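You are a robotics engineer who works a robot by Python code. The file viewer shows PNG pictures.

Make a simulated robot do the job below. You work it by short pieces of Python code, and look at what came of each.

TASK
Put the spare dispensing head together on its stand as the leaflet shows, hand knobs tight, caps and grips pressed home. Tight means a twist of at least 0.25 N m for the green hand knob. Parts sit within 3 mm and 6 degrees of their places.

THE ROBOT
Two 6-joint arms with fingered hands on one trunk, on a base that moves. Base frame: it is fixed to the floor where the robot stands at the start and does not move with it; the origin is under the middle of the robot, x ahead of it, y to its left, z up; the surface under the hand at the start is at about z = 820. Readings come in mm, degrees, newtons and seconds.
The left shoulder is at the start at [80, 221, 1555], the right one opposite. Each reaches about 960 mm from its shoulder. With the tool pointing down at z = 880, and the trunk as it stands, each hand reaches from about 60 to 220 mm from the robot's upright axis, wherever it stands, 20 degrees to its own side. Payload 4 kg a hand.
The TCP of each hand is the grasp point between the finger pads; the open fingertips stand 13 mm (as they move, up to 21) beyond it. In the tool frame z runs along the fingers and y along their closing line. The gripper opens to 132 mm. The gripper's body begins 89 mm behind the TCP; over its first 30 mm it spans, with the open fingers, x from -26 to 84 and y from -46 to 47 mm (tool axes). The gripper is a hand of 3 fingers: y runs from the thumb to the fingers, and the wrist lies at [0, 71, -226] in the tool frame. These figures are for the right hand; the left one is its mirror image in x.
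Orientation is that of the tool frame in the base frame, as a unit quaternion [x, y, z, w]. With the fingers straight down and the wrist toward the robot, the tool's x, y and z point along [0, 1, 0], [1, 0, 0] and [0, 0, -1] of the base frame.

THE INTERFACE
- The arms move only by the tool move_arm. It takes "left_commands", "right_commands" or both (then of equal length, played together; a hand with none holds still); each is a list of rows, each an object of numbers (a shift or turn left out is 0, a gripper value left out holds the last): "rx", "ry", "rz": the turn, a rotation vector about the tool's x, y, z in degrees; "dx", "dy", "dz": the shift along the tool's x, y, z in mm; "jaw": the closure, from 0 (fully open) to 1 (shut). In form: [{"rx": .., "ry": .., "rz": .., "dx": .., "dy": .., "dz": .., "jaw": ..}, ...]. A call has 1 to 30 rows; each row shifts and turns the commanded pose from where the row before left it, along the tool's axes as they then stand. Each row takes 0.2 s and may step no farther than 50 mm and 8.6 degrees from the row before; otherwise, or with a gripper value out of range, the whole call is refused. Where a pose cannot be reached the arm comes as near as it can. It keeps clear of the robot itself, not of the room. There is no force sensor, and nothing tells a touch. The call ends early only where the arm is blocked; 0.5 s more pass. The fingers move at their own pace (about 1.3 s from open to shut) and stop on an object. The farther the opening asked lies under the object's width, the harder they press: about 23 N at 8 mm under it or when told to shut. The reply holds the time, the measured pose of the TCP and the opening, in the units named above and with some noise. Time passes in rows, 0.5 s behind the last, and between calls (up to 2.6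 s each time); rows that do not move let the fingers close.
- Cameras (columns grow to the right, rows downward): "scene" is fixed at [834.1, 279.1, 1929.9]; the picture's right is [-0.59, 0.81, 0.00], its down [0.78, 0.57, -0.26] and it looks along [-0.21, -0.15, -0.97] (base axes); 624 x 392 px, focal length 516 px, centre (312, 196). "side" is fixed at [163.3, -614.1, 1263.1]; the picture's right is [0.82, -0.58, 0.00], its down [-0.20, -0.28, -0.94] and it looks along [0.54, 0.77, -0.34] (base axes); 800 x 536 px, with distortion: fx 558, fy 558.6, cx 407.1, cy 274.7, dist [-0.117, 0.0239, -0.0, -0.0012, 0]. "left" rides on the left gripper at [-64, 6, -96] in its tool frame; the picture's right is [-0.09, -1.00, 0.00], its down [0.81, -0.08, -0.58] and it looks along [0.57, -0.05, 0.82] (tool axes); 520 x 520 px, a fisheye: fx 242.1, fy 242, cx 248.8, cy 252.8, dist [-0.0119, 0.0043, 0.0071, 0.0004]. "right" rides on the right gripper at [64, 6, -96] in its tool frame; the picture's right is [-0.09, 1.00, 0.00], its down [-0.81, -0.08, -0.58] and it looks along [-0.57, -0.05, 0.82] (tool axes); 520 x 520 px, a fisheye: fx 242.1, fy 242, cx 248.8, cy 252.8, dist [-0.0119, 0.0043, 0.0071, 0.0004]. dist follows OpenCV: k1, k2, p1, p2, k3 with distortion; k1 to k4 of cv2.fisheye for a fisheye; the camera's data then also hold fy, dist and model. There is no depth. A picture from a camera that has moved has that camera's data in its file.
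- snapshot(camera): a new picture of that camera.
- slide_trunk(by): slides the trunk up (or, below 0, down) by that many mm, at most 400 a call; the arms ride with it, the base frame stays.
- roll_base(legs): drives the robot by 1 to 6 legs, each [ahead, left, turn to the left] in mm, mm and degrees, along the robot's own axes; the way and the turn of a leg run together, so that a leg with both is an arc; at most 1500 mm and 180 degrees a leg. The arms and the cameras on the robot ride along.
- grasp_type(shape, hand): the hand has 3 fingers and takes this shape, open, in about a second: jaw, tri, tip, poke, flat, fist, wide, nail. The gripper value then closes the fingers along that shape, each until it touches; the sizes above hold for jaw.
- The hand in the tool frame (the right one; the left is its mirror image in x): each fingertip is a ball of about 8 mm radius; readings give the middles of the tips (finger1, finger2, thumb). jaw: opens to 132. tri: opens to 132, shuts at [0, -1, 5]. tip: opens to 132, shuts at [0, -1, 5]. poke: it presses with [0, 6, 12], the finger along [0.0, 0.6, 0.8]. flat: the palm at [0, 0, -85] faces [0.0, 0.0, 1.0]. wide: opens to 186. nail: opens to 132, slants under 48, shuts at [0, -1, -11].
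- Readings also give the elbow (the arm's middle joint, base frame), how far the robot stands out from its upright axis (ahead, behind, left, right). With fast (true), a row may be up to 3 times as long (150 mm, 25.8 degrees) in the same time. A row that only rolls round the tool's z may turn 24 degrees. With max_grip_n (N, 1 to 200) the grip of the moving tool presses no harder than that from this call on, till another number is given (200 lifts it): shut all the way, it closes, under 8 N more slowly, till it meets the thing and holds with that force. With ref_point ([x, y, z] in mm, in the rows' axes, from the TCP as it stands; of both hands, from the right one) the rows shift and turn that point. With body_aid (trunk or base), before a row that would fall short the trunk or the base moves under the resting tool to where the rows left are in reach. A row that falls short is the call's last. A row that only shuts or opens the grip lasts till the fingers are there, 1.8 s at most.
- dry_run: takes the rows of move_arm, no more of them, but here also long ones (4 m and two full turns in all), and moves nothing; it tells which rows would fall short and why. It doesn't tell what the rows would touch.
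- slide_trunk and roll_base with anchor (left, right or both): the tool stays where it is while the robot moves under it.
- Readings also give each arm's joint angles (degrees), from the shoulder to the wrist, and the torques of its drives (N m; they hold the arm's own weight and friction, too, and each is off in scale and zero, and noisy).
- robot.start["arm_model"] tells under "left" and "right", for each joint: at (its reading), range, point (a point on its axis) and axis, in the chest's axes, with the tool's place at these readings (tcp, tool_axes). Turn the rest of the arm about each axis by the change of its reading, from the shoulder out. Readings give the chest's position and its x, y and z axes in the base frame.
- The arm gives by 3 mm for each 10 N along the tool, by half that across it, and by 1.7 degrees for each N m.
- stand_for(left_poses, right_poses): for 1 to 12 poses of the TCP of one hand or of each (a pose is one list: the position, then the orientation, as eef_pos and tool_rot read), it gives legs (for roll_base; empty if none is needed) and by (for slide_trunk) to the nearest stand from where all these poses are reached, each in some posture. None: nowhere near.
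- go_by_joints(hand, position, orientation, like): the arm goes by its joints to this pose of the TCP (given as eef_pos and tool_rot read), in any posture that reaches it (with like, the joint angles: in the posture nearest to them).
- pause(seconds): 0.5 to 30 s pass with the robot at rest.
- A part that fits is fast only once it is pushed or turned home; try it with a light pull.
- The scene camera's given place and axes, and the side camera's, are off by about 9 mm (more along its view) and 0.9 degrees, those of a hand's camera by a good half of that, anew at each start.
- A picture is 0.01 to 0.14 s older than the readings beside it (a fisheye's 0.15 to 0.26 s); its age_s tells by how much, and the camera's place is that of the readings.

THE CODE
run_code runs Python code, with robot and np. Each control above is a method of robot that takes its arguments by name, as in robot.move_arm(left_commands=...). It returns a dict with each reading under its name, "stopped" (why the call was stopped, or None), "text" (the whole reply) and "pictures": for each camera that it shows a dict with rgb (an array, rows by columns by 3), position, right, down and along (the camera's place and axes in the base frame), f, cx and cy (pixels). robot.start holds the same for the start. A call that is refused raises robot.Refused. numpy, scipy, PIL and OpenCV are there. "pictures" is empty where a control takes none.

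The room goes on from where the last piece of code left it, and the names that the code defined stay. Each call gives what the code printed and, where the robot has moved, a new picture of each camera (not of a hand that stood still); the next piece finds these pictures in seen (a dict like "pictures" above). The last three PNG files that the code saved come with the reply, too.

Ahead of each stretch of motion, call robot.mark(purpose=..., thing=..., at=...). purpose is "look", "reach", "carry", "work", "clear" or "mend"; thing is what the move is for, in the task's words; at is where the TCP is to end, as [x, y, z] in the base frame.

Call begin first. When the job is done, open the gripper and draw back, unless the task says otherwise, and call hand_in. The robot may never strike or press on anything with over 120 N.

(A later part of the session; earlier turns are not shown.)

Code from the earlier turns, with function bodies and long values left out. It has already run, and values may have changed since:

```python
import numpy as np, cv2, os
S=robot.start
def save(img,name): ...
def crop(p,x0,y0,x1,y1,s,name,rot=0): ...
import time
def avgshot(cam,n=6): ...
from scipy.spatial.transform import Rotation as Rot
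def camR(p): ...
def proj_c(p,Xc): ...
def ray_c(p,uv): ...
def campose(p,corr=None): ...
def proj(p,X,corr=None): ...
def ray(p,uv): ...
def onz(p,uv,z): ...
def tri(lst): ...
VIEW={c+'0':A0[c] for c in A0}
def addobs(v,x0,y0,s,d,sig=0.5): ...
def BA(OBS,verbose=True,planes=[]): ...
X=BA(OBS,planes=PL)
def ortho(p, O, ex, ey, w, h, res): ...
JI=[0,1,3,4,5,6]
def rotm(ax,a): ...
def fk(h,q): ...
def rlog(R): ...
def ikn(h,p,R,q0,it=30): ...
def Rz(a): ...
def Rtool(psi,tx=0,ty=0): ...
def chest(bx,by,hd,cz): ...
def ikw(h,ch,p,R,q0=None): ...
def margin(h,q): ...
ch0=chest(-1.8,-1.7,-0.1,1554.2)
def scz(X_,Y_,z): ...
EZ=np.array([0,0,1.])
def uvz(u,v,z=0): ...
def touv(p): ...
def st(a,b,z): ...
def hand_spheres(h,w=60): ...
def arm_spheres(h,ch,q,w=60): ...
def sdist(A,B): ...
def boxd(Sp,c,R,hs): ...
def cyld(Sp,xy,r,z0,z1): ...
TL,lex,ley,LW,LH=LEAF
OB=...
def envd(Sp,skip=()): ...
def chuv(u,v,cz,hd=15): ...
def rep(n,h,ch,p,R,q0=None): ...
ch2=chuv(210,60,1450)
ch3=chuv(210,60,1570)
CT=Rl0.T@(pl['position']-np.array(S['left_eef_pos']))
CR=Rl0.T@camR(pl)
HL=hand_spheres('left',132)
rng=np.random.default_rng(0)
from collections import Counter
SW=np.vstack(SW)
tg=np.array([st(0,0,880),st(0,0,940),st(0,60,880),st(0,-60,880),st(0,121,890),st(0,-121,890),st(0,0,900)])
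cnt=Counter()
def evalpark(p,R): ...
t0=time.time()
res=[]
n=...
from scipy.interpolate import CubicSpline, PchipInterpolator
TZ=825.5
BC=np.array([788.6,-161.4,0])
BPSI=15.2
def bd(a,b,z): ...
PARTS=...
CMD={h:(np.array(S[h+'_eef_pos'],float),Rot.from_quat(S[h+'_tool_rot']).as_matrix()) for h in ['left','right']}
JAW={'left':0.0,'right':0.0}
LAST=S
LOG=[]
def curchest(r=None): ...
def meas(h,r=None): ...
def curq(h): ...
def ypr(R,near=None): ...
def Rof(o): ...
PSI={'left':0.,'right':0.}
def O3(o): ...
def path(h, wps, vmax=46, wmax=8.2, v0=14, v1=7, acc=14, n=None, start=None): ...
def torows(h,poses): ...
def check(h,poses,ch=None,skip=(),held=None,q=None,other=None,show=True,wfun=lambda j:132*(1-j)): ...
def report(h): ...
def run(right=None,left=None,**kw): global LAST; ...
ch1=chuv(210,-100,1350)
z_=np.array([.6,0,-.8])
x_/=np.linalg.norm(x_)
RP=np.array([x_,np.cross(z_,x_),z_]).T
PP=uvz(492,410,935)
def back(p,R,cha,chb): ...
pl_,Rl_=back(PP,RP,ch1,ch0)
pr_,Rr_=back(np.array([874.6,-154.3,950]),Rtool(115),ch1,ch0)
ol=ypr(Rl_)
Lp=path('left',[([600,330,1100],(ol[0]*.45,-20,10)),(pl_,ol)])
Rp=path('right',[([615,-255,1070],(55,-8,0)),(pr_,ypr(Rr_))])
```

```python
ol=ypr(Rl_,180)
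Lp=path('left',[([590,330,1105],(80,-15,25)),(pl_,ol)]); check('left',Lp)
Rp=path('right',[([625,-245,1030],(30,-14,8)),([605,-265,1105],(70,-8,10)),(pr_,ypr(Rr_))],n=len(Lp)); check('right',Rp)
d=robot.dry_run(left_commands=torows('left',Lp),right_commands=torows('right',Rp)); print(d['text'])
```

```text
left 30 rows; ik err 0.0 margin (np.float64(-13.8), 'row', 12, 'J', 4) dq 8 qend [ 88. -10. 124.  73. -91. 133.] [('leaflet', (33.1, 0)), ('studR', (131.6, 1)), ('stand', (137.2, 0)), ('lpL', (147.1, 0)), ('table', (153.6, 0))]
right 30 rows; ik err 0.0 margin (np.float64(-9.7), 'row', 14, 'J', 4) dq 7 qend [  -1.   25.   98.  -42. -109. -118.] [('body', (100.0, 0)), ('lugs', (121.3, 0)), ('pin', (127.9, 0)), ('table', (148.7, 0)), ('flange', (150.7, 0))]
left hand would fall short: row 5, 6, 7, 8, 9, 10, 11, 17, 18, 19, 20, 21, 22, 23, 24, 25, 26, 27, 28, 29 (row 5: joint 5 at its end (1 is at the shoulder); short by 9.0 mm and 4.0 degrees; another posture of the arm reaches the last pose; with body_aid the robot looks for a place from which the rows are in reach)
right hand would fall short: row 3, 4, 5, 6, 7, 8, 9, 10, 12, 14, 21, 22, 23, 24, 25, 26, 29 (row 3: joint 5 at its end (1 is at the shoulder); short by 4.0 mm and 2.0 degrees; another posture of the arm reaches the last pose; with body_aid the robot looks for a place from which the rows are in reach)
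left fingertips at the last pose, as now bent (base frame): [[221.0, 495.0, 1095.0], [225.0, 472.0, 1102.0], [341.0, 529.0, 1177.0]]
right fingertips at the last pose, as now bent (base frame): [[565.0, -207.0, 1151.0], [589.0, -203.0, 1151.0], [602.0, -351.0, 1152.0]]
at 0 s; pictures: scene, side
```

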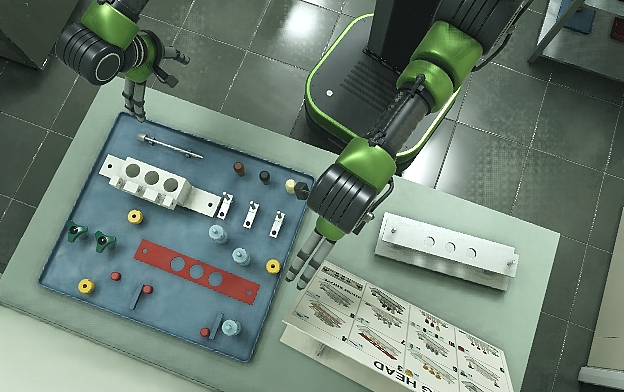

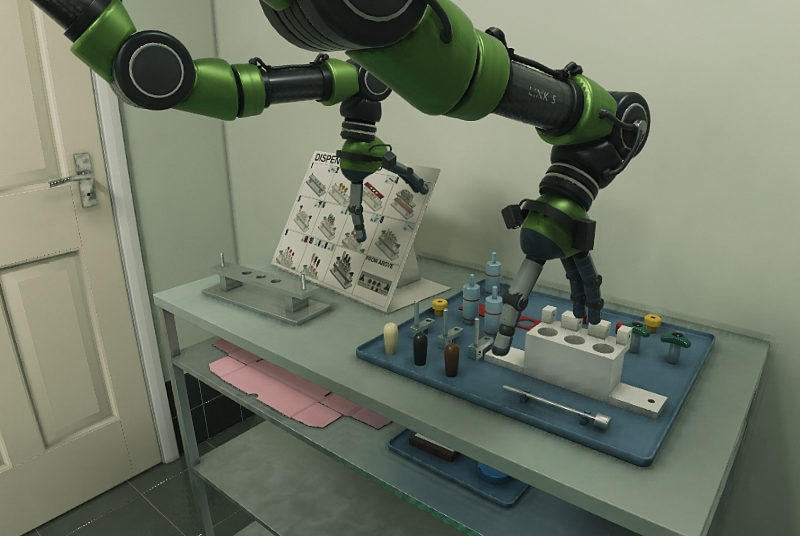

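```python
def fkw(h,ch,q):
    t,R,_,_=fk(h,q); return ch[0]+ch[1]@t,ch[1]@R
def jpath(h,p1,R1,q1=None,jaw=None,vmax=46,wmax=8.2,n=None,bump=None,v0=14,v1=10,acc=14,ch=None):
    ch=ch or curchest(); p0,R0=CMD[h]; q0,e0=ikw(h,ch,p0,R0,curq(h)); q1,e1=ikw(h,ch,p1,R1,q1); k=vmax/wmax
    bump=np.zeros(6) if bump is None else np.array(bump,float)
    g=lambda s: fkw(h,ch,q0+(q1-q0)*s+bump*4*s*(1-s))
    ss=np.linspace(0,1,150); F=[g(s) for s in ss]
    dl=np.array([max(np.linalg.norm(b[0]-a[0]),k*np.degrees(np.linalg.norm(rlog(a[1].T@b[1])))) for a,b in zip(F[:-1],F[1:])])
    L=np.r_[0,np.cumsum(dl)]; Lm=(L[1:]+L[:-1])/2
    v=np.minimum(vmax,np.minimum(np.sqrt(v0**2+2*acc*Lm),np.sqrt(v1**2+2*acc*(L[-1]-Lm)*0.7)))
    T=np.r_[0,np.cumsum(dl/v)]; N=max(int(np.ceil(T[-1])),n or 1); out=[]; ps=PSI[h]; j1=JAW[h] if jaw is None else jaw
    for s in np.interp(np.arange(1,N+1)/N*T[-1],T,ss):
        p,R=g(s); ps=ypr(R,ps)[0]; out.append((p,R,float(JAW[h]+(j1-JAW[h])*s),ps))
    out[-1]=(np.array(p1,float),R1,j1,ps); return out
Lp=jpath('left',pl_,Rl_,q1=[88,-10,124,73,-91,133]); check('left',Lp)
Rp=jpath('right',pr_,Rr_,n=len(Lp),jaw=0.5,bump=[0,0,0,0,4,0]); check('right',Rp)
print([p[0].round(0).tolist() for p in Lp[::3]]); print([p[0].round(0).tolist() for p in Rp[::3]])
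d=robot.dry_run(left_commands=torows('left',Lp),right_commands=torows('right',Rp)); print(d['text'])
```

```text
left 28 rows; ik err 0.0 margin (np.float64(11.7), 'row', 0, 'J', 4) dq 6 qend [ 88. -10. 124.  73. -91. 133.] [('leaflet', (27.2, 0)), ('studR', (81.9, 5)), ('stand', (98.1, 5)), ('studL', (110.9, 14)), ('table', (141.4, 5))]
right 28 rows; ik err 0.0 margin (np.float64(2.0), 'row', 0, 'J', 4) dq 5 qend [  -1.   25.   98.  -42. -109. -118.] [('body', (96.4, 1)), ('lugs', (110.1, 4)), ('pin', (126.9, 0)), ('table', (145.5, 2)), ('flange', (148.0, 0))]
[[727.0, 236.0, 1022.0], [707.0, 321.0, 1018.0], [667.0, 406.0, 1015.0], [609.0, 475.0, 1014.0], [542.0, 524.0, 1017.0], [472.0, 552.0, 1025.0], [405.0, 559.0, 1041.0], [347.0, 549.0, 1068.0], [301.0, 525.0, 1109.0], [281.0, 508.0, 1139.0]]
[[645.0, -233.0, 986.0], [664.0, -230.0, 991.0], [684.0, -227.0, 1004.0], [696.0, -225.0, 1020.0], [699.0, -226.0, 1040.0], [691.0, -231.0, 1063.0], [673.0, -240.0, 1088.0], [643.0, -255.0, 1116.0], [613.0, -269.0, 1140.0], [593.0, -278.0, 1154.0]]
every row is in reach
left fingertips at the last pose, as now bent (base frame): [[221.0, 495.0, 1095.0], [225.0, 472.0, 1103.0], [341.0, 529.0, 1177.0]]
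right fingertips at the last pose, as now bent (base frame): [[565.0, -207.0, 1151.0], [589.0, -203.0, 1151.0], [602.0, -352.0, 1152.0]]
at 0 s; pictures: scene, side
```

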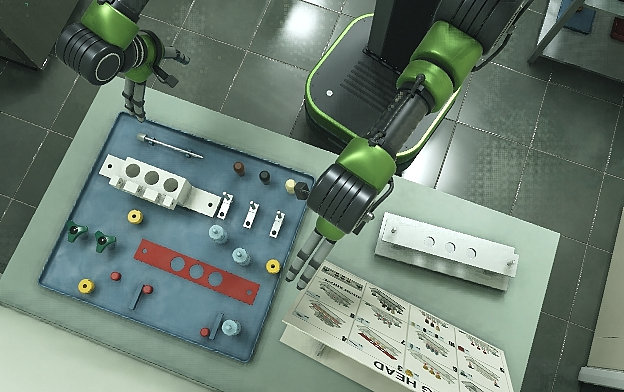

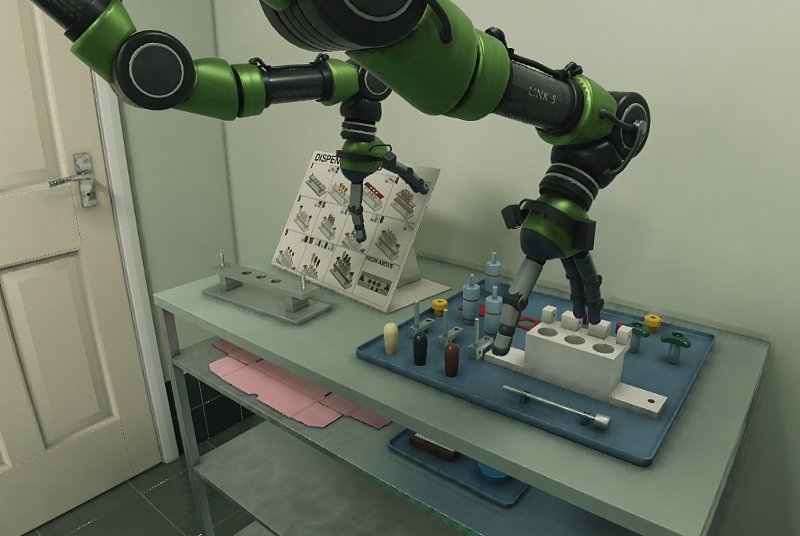

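```python
robot.mark(purpose='reach',thing='first yellow nozzle',at=[874.6,-154.3,950])
r=run(right=Rp,left=Lp)
def keep(name,cam,n=4):
    p=avgshot(cam,n); p['cam']=cam
    if cam in('left','right'): p['tool']=meas(cam); p['cmd']=CMD[cam]; p['tips']=np.array(LAST[cam+'_fingertips']); p['w']=LAST[cam+'_width']
    del p['all'],p['rs']; VIEW[name]=p; return p
for c in ['left','right','scene','side']: keep(c+'1',c)
print(r['text'])
def resync(r):
    global LAST
    cha=curchest(); LAST=r; chb=curchest()
    for h in CMD:
        p,R=back(*CMD[h],cha,chb); CMD[h]=(p,R); PSI[h]=ypr(R,PSI[h])[0]; report(h)
r=robot.roll_base(legs=[[224,-70,15.1]]); print(r['text']); resync(r)
```

```text
right pos [ 588.3 -277.7 1155.5] ypr [99.64 -0.22 -0.13] | off [-4.28  0.44  1.3 ] rot [ 0.24 -0.09 -0.26] | w 65.8 q [  -1.   24.   99.  -42. -110. -118.] t 6.8 chest 1553.9
left pos [ 278.7  505.8 1142.4] ypr [194.74  32.1   18.53] | off [-2.39 -2.01  3.2 ] rot [-0.12 -0.17 -0.07] | w 132.2 q [ 88. -10. 124.  73. -91. 133.] t 6.8 chest 1553.9
time: 6.8
left_eef_pos: [278.7, 505.8, 1142.4]
left_tool_rot: [0.751, -0.579, 0.294, -0.121]
left_width: 132.2
left_shape: jaw
left_fingertips: [[-12.1, 74.4, 4.9], [12.6, 73.7, 4.8], [-0.2, -74.5, 3.8]]
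left_joint angles: [88.2, -9.9, 0.0, 124.4, 73.0, -91.3, 133.3]
left_joint torques: [-0.98, 6.18, 0.08, 8.25, 0.54, 0.53, -0.11]
left_elbow: [80.5, 193.2, 1178.5]
right_eef_pos: [588.3, -277.7, 1155.5]
right_tool_rot: [-0.084, 0.996, 0.002, 0.001]
right_width: 65.8
right_shape: jaw
right_fingertips: [[11.9, 40.4, 4.9], [-11.6, 40.9, 5.0], [0.5, -41.7, 4.9]]
right_joint angles: [-1.3, 24.1, 0.0, 98.9, -42.3, -109.8, -117.9]
right_joint torques: [1.35, 14.86, -0.65, 8.65, -0.53, 0.27, 0.12]
right_elbow: [269.0, -216.2, 1225.0]
left joints allow a turn about the tool's z of: [40.0, -40.0]
right joints allow a turn about the tool's z of: [10.0, -60.0]
trunk travel left (down, up): [-807.0, 33.0]
robot x, y, heading: [-1.8, -1.7, -0.1]
stands out: [636.0, 290.0, 611.0, 353.0]
chest position: [2.9, 0.4, 1553.9]
chest axes: [[1.0, 0.0, -0.0017], [0.0, 1.0, -0.0004], [0.0017, 0.0004, 1.0]]
time: 9.3
left_eef_pos: [368.7, 524.2, 1141.9]
left_tool_rot: [0.821, -0.475, 0.273, -0.158]
left_width: 132.2
left_shape: jaw
left_fingertips: [[-12.1, 74.4, 4.9], [12.6, 73.7, 4.8], [-0.2, -74.5, 3.8]]
left_joint angles: [88.1, -9.9, 0.0, 124.4, 72.9, -91.2, 133.3]
left_joint torques: [-1.6, 5.66, 1.57, 7.78, 0.54, 0.61, -0.1]
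left_elbow: [257.6, 168.2, 1179.7]
right_eef_pos: [876.2, -151.2, 1155.4]
right_tool_rot: [-0.216, 0.976, 0.002, -0.001]
right_width: 65.8
right_shape: jaw
right_fingertips: [[11.9, 40.4, 4.9], [-11.6, 40.9, 5.0], [0.5, -41.7, 4.9]]
right_joint angles: [-1.3, 24.2, 0.0, 98.9, -42.3, -109.8, -118.0]
right_joint torques: [1.64, 15.09, -0.15, 8.91, -0.5, 0.15, 0.15]
right_elbow: [547.2, -177.1, 1227.1]
trunk travel left (down, up): [-807.0, 33.0]
robot x, y, heading: [232.9, -39.7, 15.3]
stands out: [639.0, 290.0, 610.0, 354.0]
chest position: [237.0, -37.3, 1555.4]
chest axes: [[0.9646, 0.2637, -0.0033], [-0.2637, 0.9646, 0.0], [0.0032, 0.0009, 1.0]]
left pos [ 368.7  524.2 1141.9] ypr [209.9   31.9   18.33] | off [-2.15 -1.28  1.44] rot [ 0.   -0.01 -0.18] | w 132.2 q [ 88. -10. 124.  73. -91. 133.] t 9.3 chest 1555.4
right pos [ 876.2 -151.2 1155.4] ypr [114.96  -0.25   0.06] | off [-2.4  -0.69  0.76] rot [ 0.2   0.07 -0.23] | w 65.8 q [  -1.   24.   99.  -42. -110. -118.] t 9.3 chest 1555.4
at 9 s; pictures: scene, right, left, side
```

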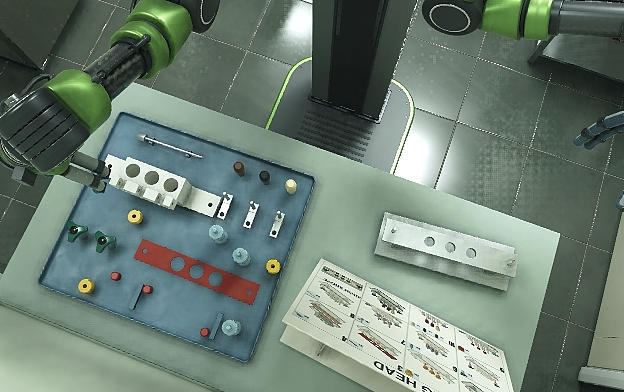

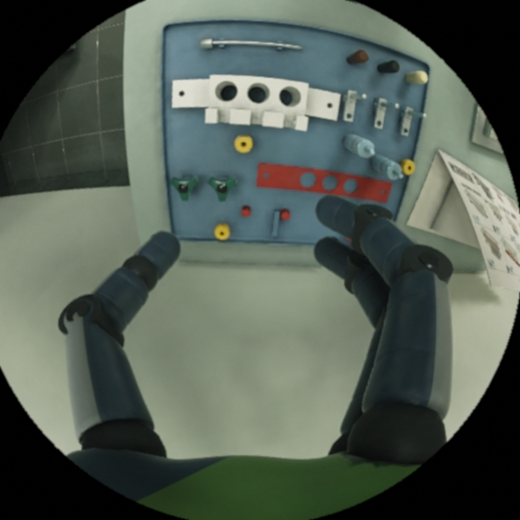

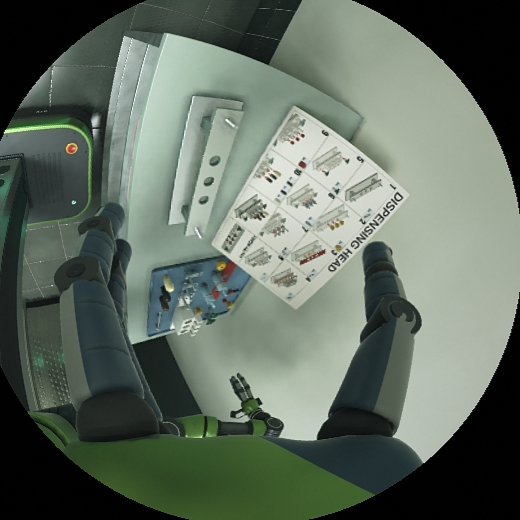

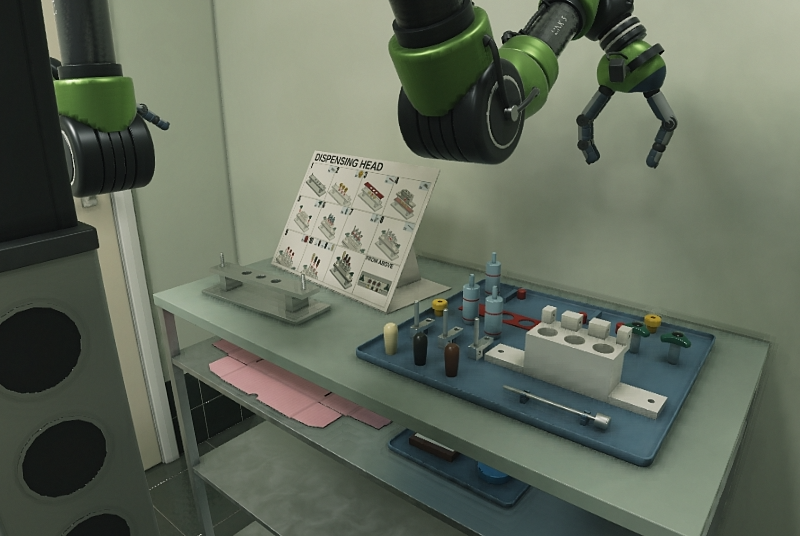

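```python
for c in ['left','right','scene','side']: keep(c+'2',c)
crop(VIEW['side2'],560,20,700,180,7,'a.png')
check('right',[(CMD['right'][0]-[0,0,205],CMD['right'][1],.5,0)],ch=(curchest()[0]-[0,0,205],curchest()[1]))
check('left',[(CMD['left'][0]-[0,0,205],CMD['left'][1],0,0)],ch=(curchest()[0]-[0,0,205],curchest()[1]))
r=robot.slide_trunk(by=-205); print(r['text']); resync(r)
for c in ['left','right','scene','side']: keep(c+'3',c)
```

```text
right 1 rows; ik err 0.0 margin (np.float64(6.0), 'row', 0, 'J', 4) dq 0 qend [  -1.   25.   97.  -42. -109. -118.] [('lugs', (30.6, 0)), ('body', (59.6, 0)), ('k2', (66.5, 0)), ('k1', (79.4, 0)), ('nB', (84.4, 0))]
left 1 rows; ik err 0.0 margin (np.float64(20.1), 'row', 0, 'J', 0) dq 0 qend [ 87. -10. 124.  72. -90. 133.] [('table', (88.3, 0)), ('studL', (90.5, 0)), ('stand', (98.0, 0)), ('leaflet', (258.6, 0)), ('studR', (291.0, 0))]
time: 12.2
left_eef_pos: [367.5, 522.1, 937.1]
left_tool_rot: [0.821, -0.475, 0.275, -0.159]
left_width: 132.2
left_shape: jaw
left_fingertips: [[-12.1, 74.4, 4.9], [12.6, 73.7, 4.8], [-0.2, -74.5, 3.8]]
left_joint angles: [88.1, -9.8, 0.0, 124.4, 72.9, -91.2, 133.5]
left_joint torques: [-0.85, 6.27, 0.45, 7.68, 0.51, 0.52, -0.13]
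left_elbow: [256.7, 171.2, 975.8]
right_eef_pos: [874.7, -151.8, 952.0]
right_tool_rot: [-0.216, 0.976, 0.002, 0.0]
right_width: 65.8
right_shape: jaw
right_fingertips: [[11.9, 40.4, 4.9], [-11.6, 40.9, 5.0], [0.5, -41.7, 4.9]]
right_joint angles: [-1.3, 24.2, 0.0, 98.9, -42.4, -109.9, -118.0]
right_joint torques: [1.59, 15.86, -0.32, 7.74, -0.42, 0.37, 0.18]
right_elbow: [546.2, -174.0, 1020.4]
trunk travel left (down, up): [-602.0, 238.0]
robot x, y, heading: [232.7, -39.7, 15.3]
stands out: [637.0, 290.0, 611.0, 353.0]
chest position: [234.9, -37.9, 1350.8]
chest axes: [[0.9646, 0.2637, -0.002], [-0.2637, 0.9646, -0.0005], [0.0018, 0.001, 1.0]]
left pos [367.5 522.1 937.1] ypr [209.9   32.1   18.47] | off [-1.82 -2.72  1.12] rot [-0.01 -0.18 -0.19] | w 132.2 q [ 88. -10. 124.  73. -91. 134.] t 12.2 chest 1350.8
right pos [ 874.7 -151.8  952. ] ypr [114.96  -0.22  -0.05] | off [-2.35 -0.64  1.05] rot [ 0.23  0.03 -0.23] | w 65.8 q [  -1.   24.   99.  -42. -110. -118.] t 12.2 chest 1350.8
at 12 s; pictures: scene, right, left, side, a.png
```

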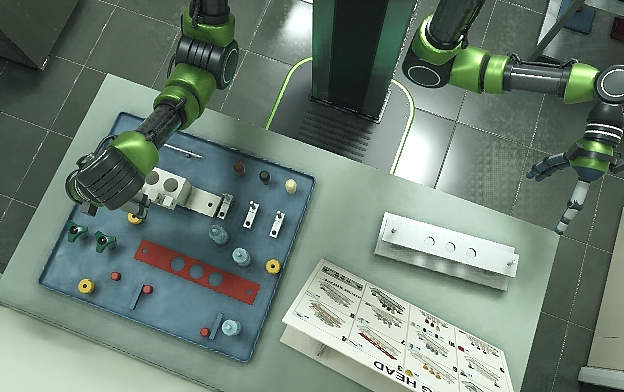

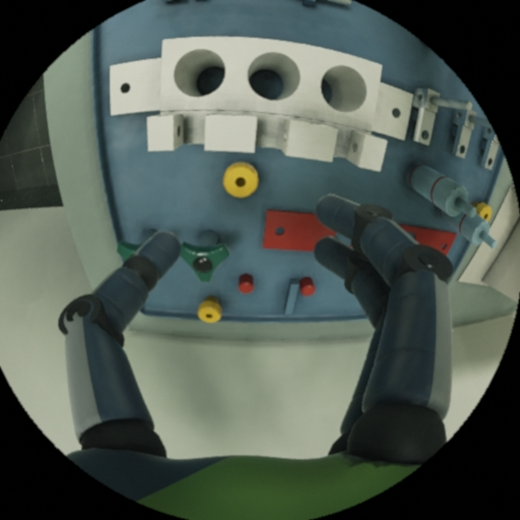

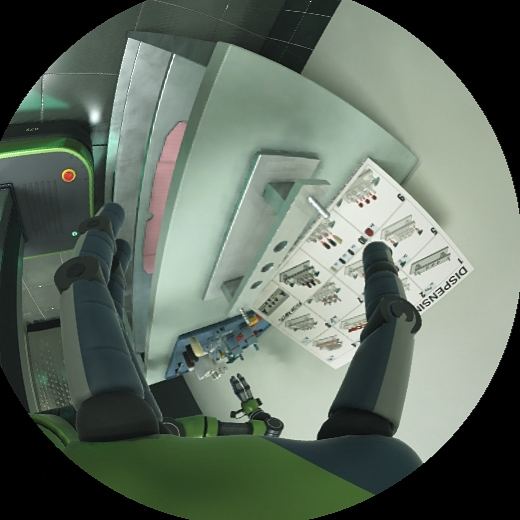

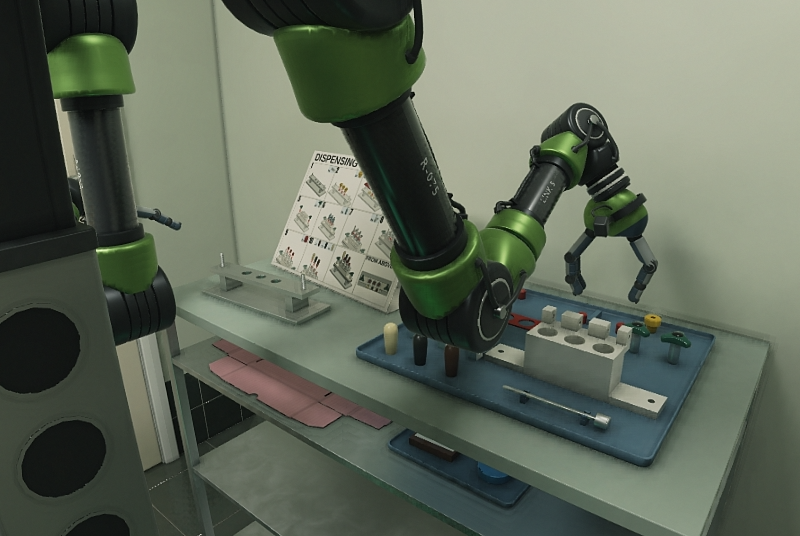

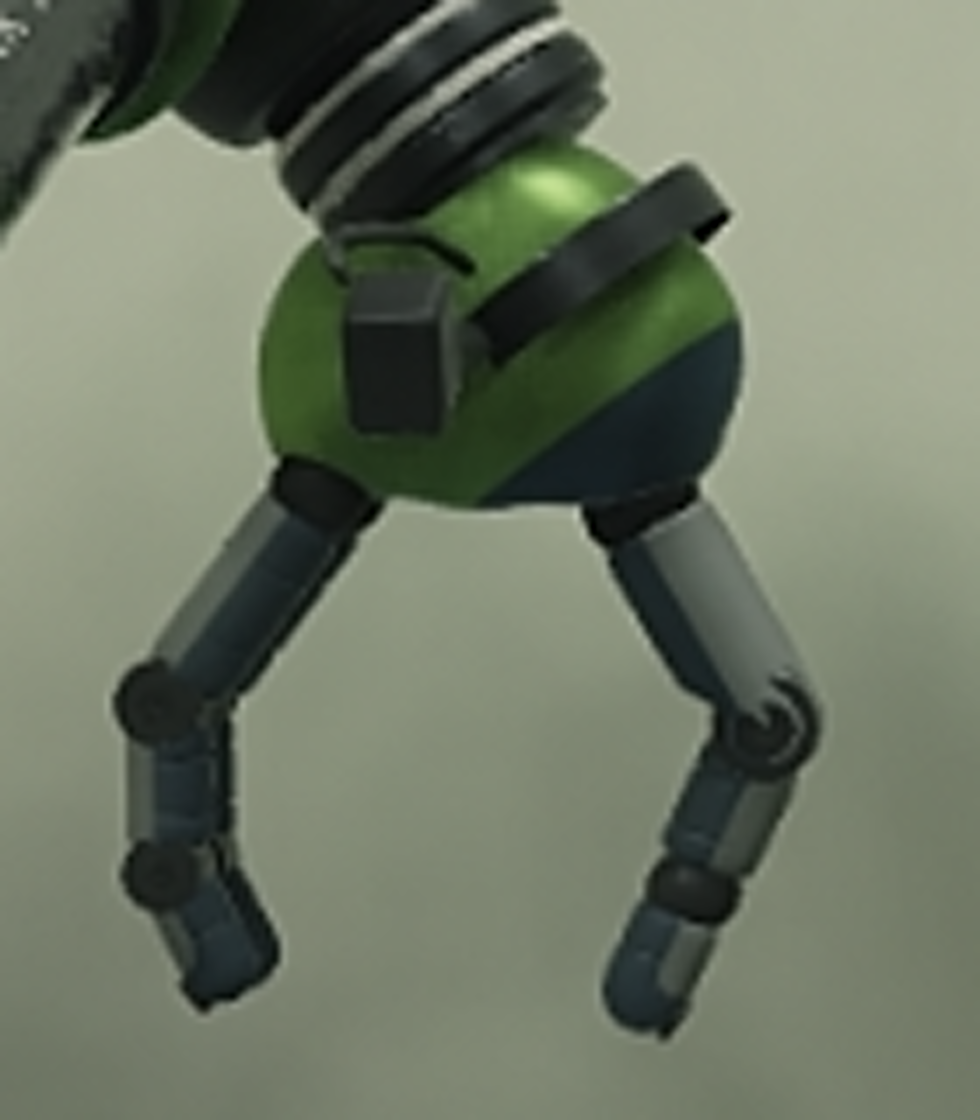

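```python
crop(VIEW['right3'],100,20,420,210,5,'a.png')
crop(VIEW['right3'],110,150,350,330,6,'b.png')
crop(VIEW['left3'],190,140,350,330,7,'c.png')
```

```text
at 12 s; pictures: a.png, b.png, c.png
```

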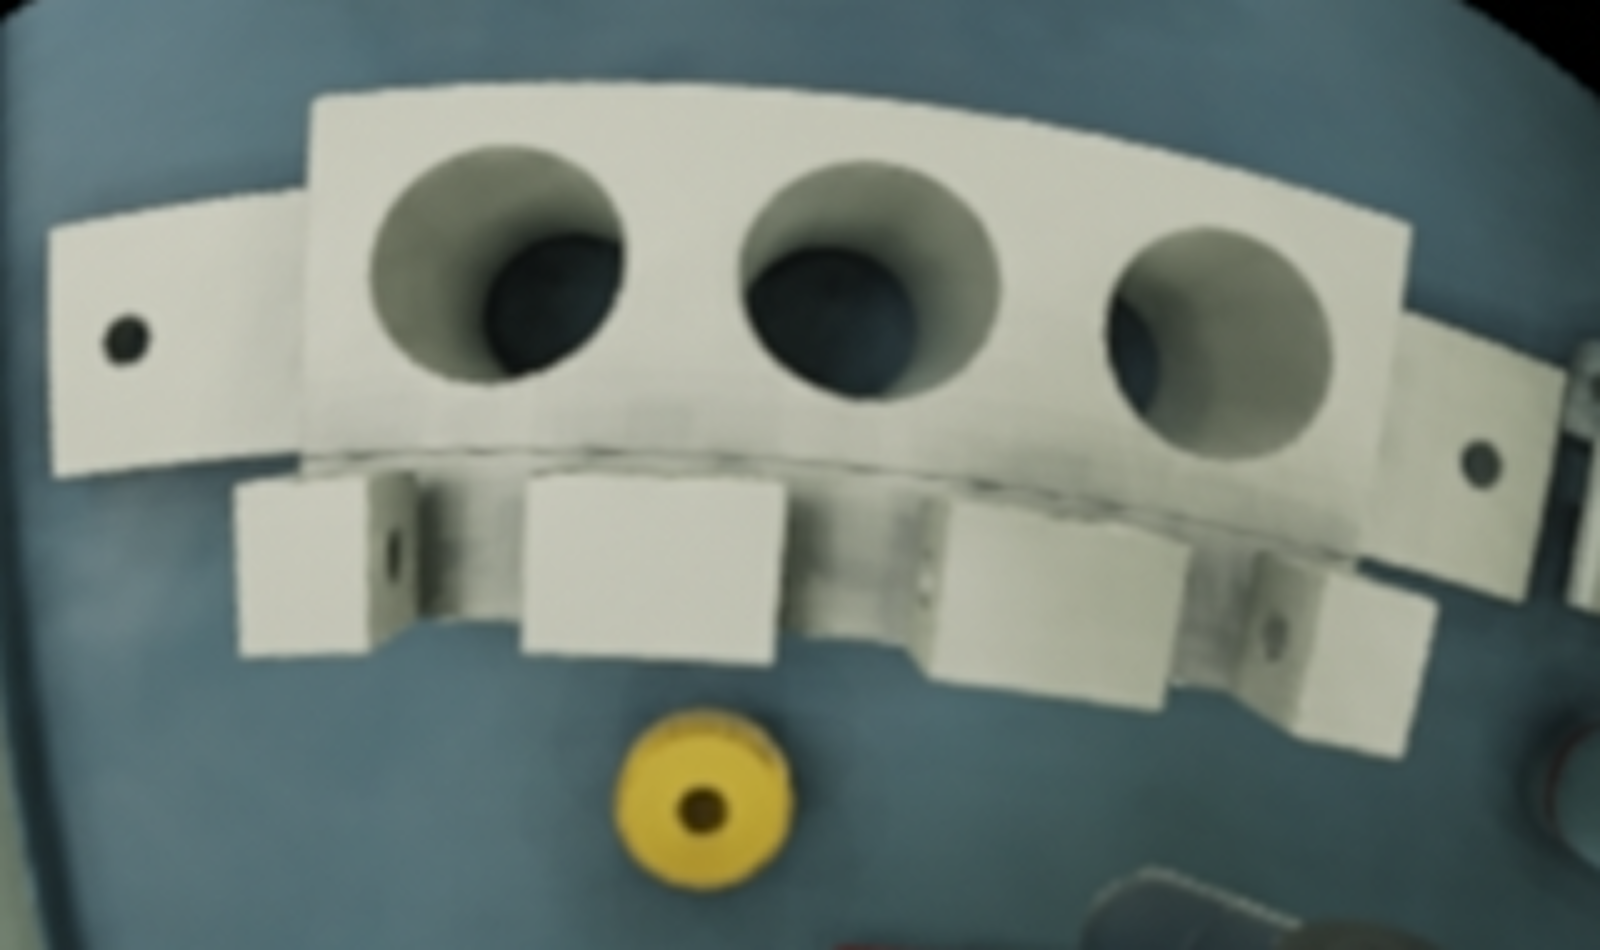

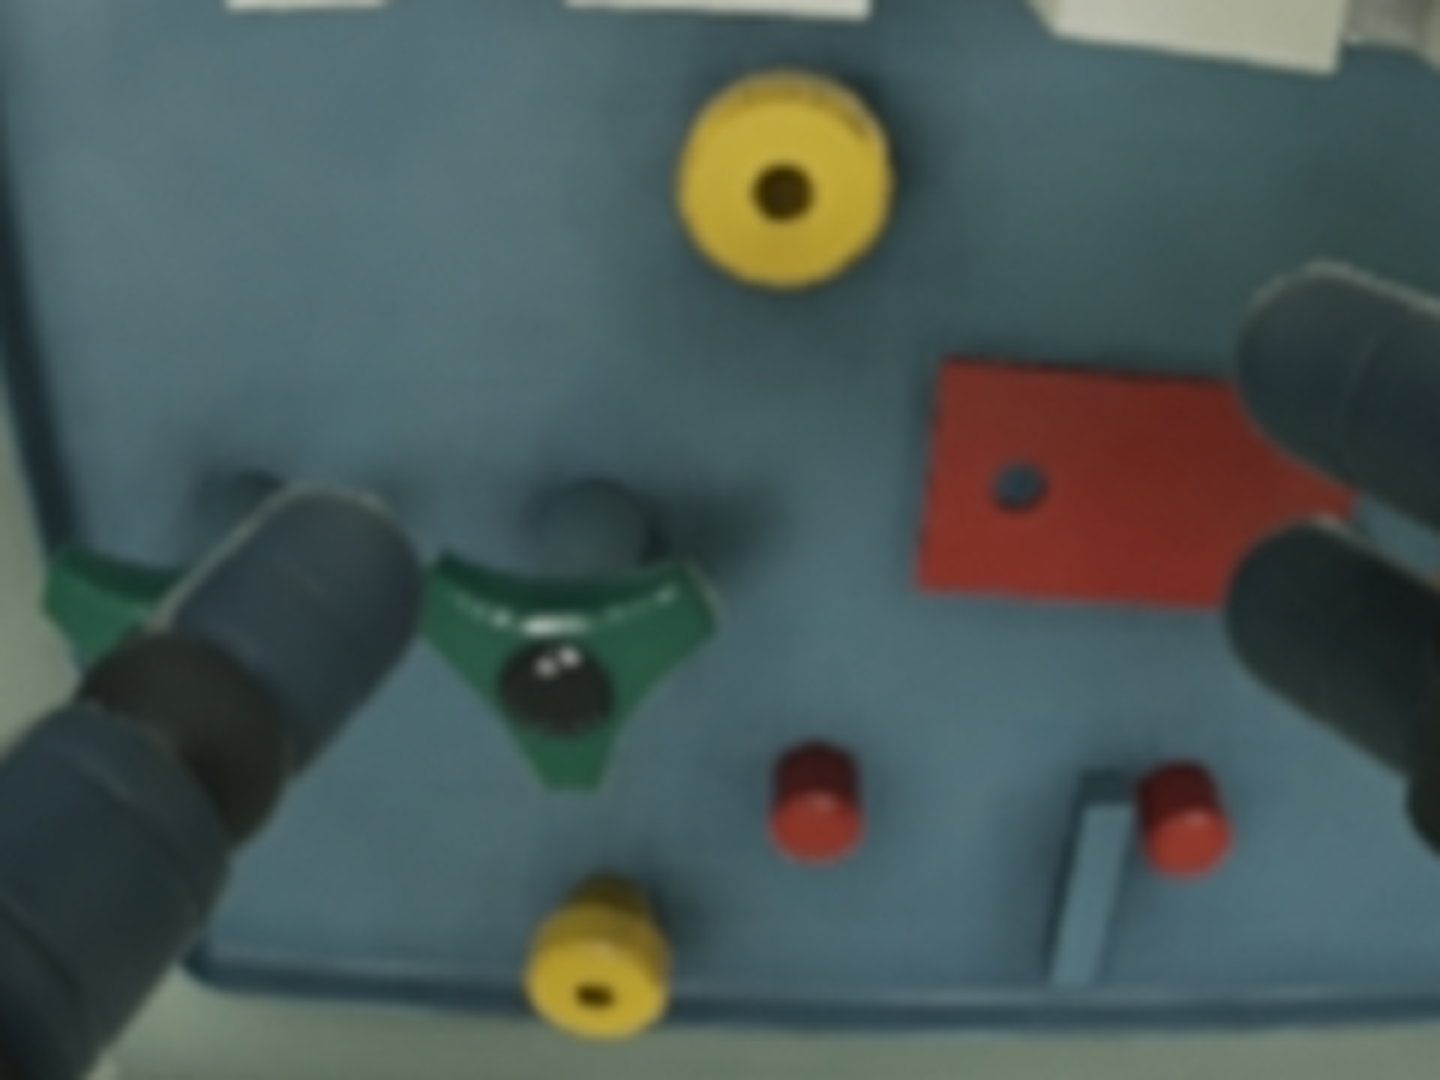

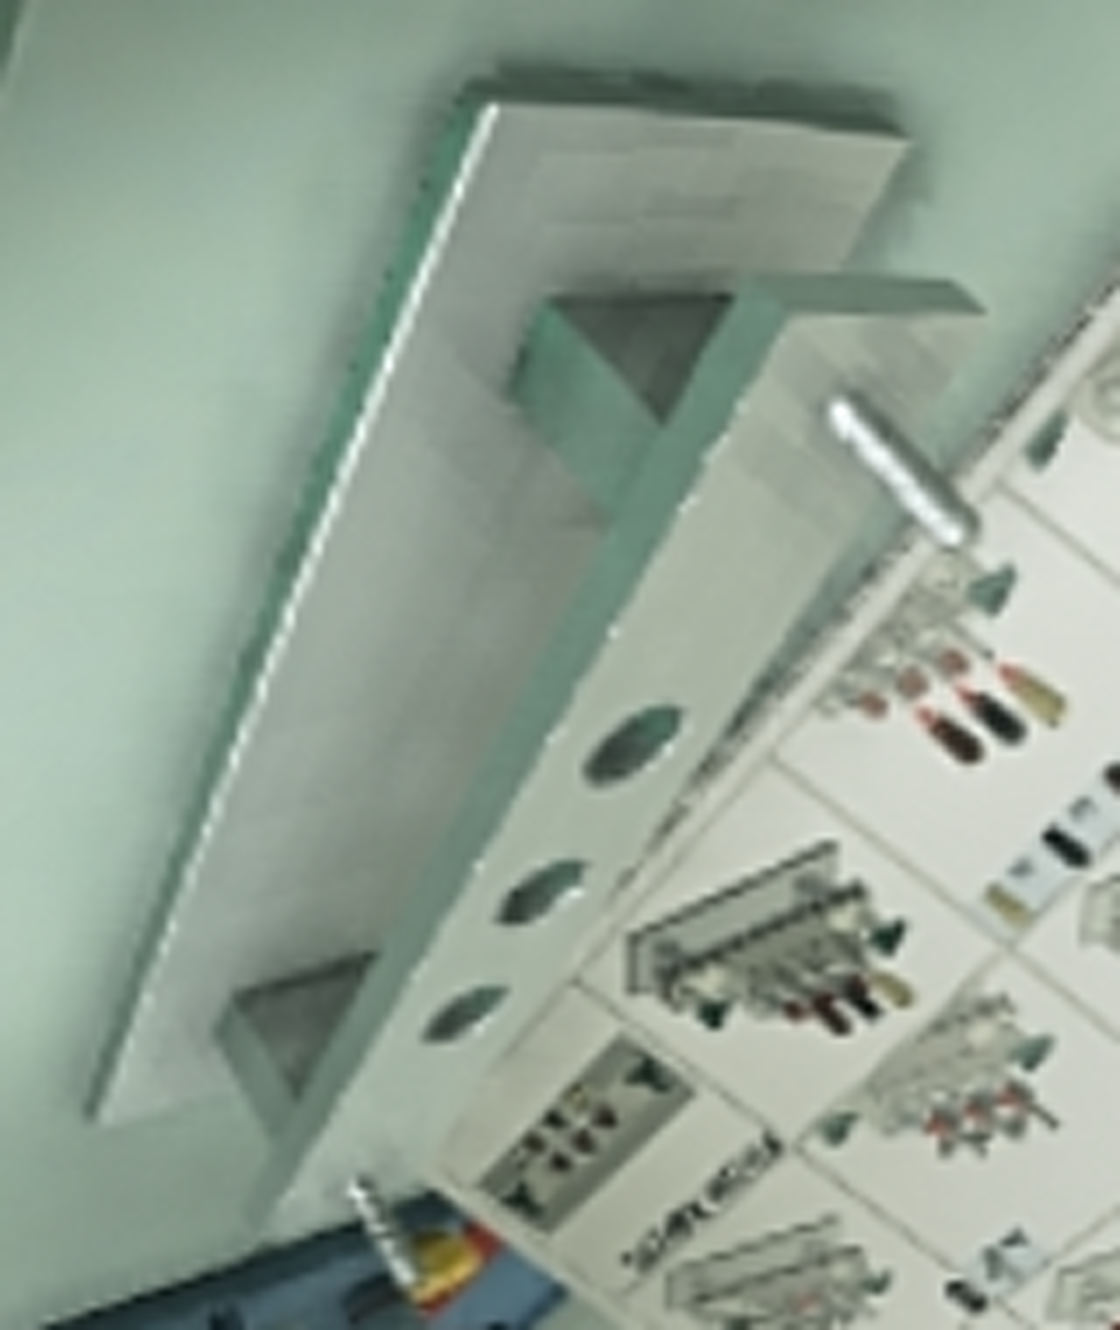

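```python
crop(VIEW['right2'],155,15,440,250,5,'a.png')
crop(VIEW['left2'],155,85,265,245,8,'b.png')
save(ortho(VIEW['left3'],TL,lex,ley,LW,LH,0.25),'c.png')
```

```text
at 12 s; pictures: a.png, b.png, c.png
```

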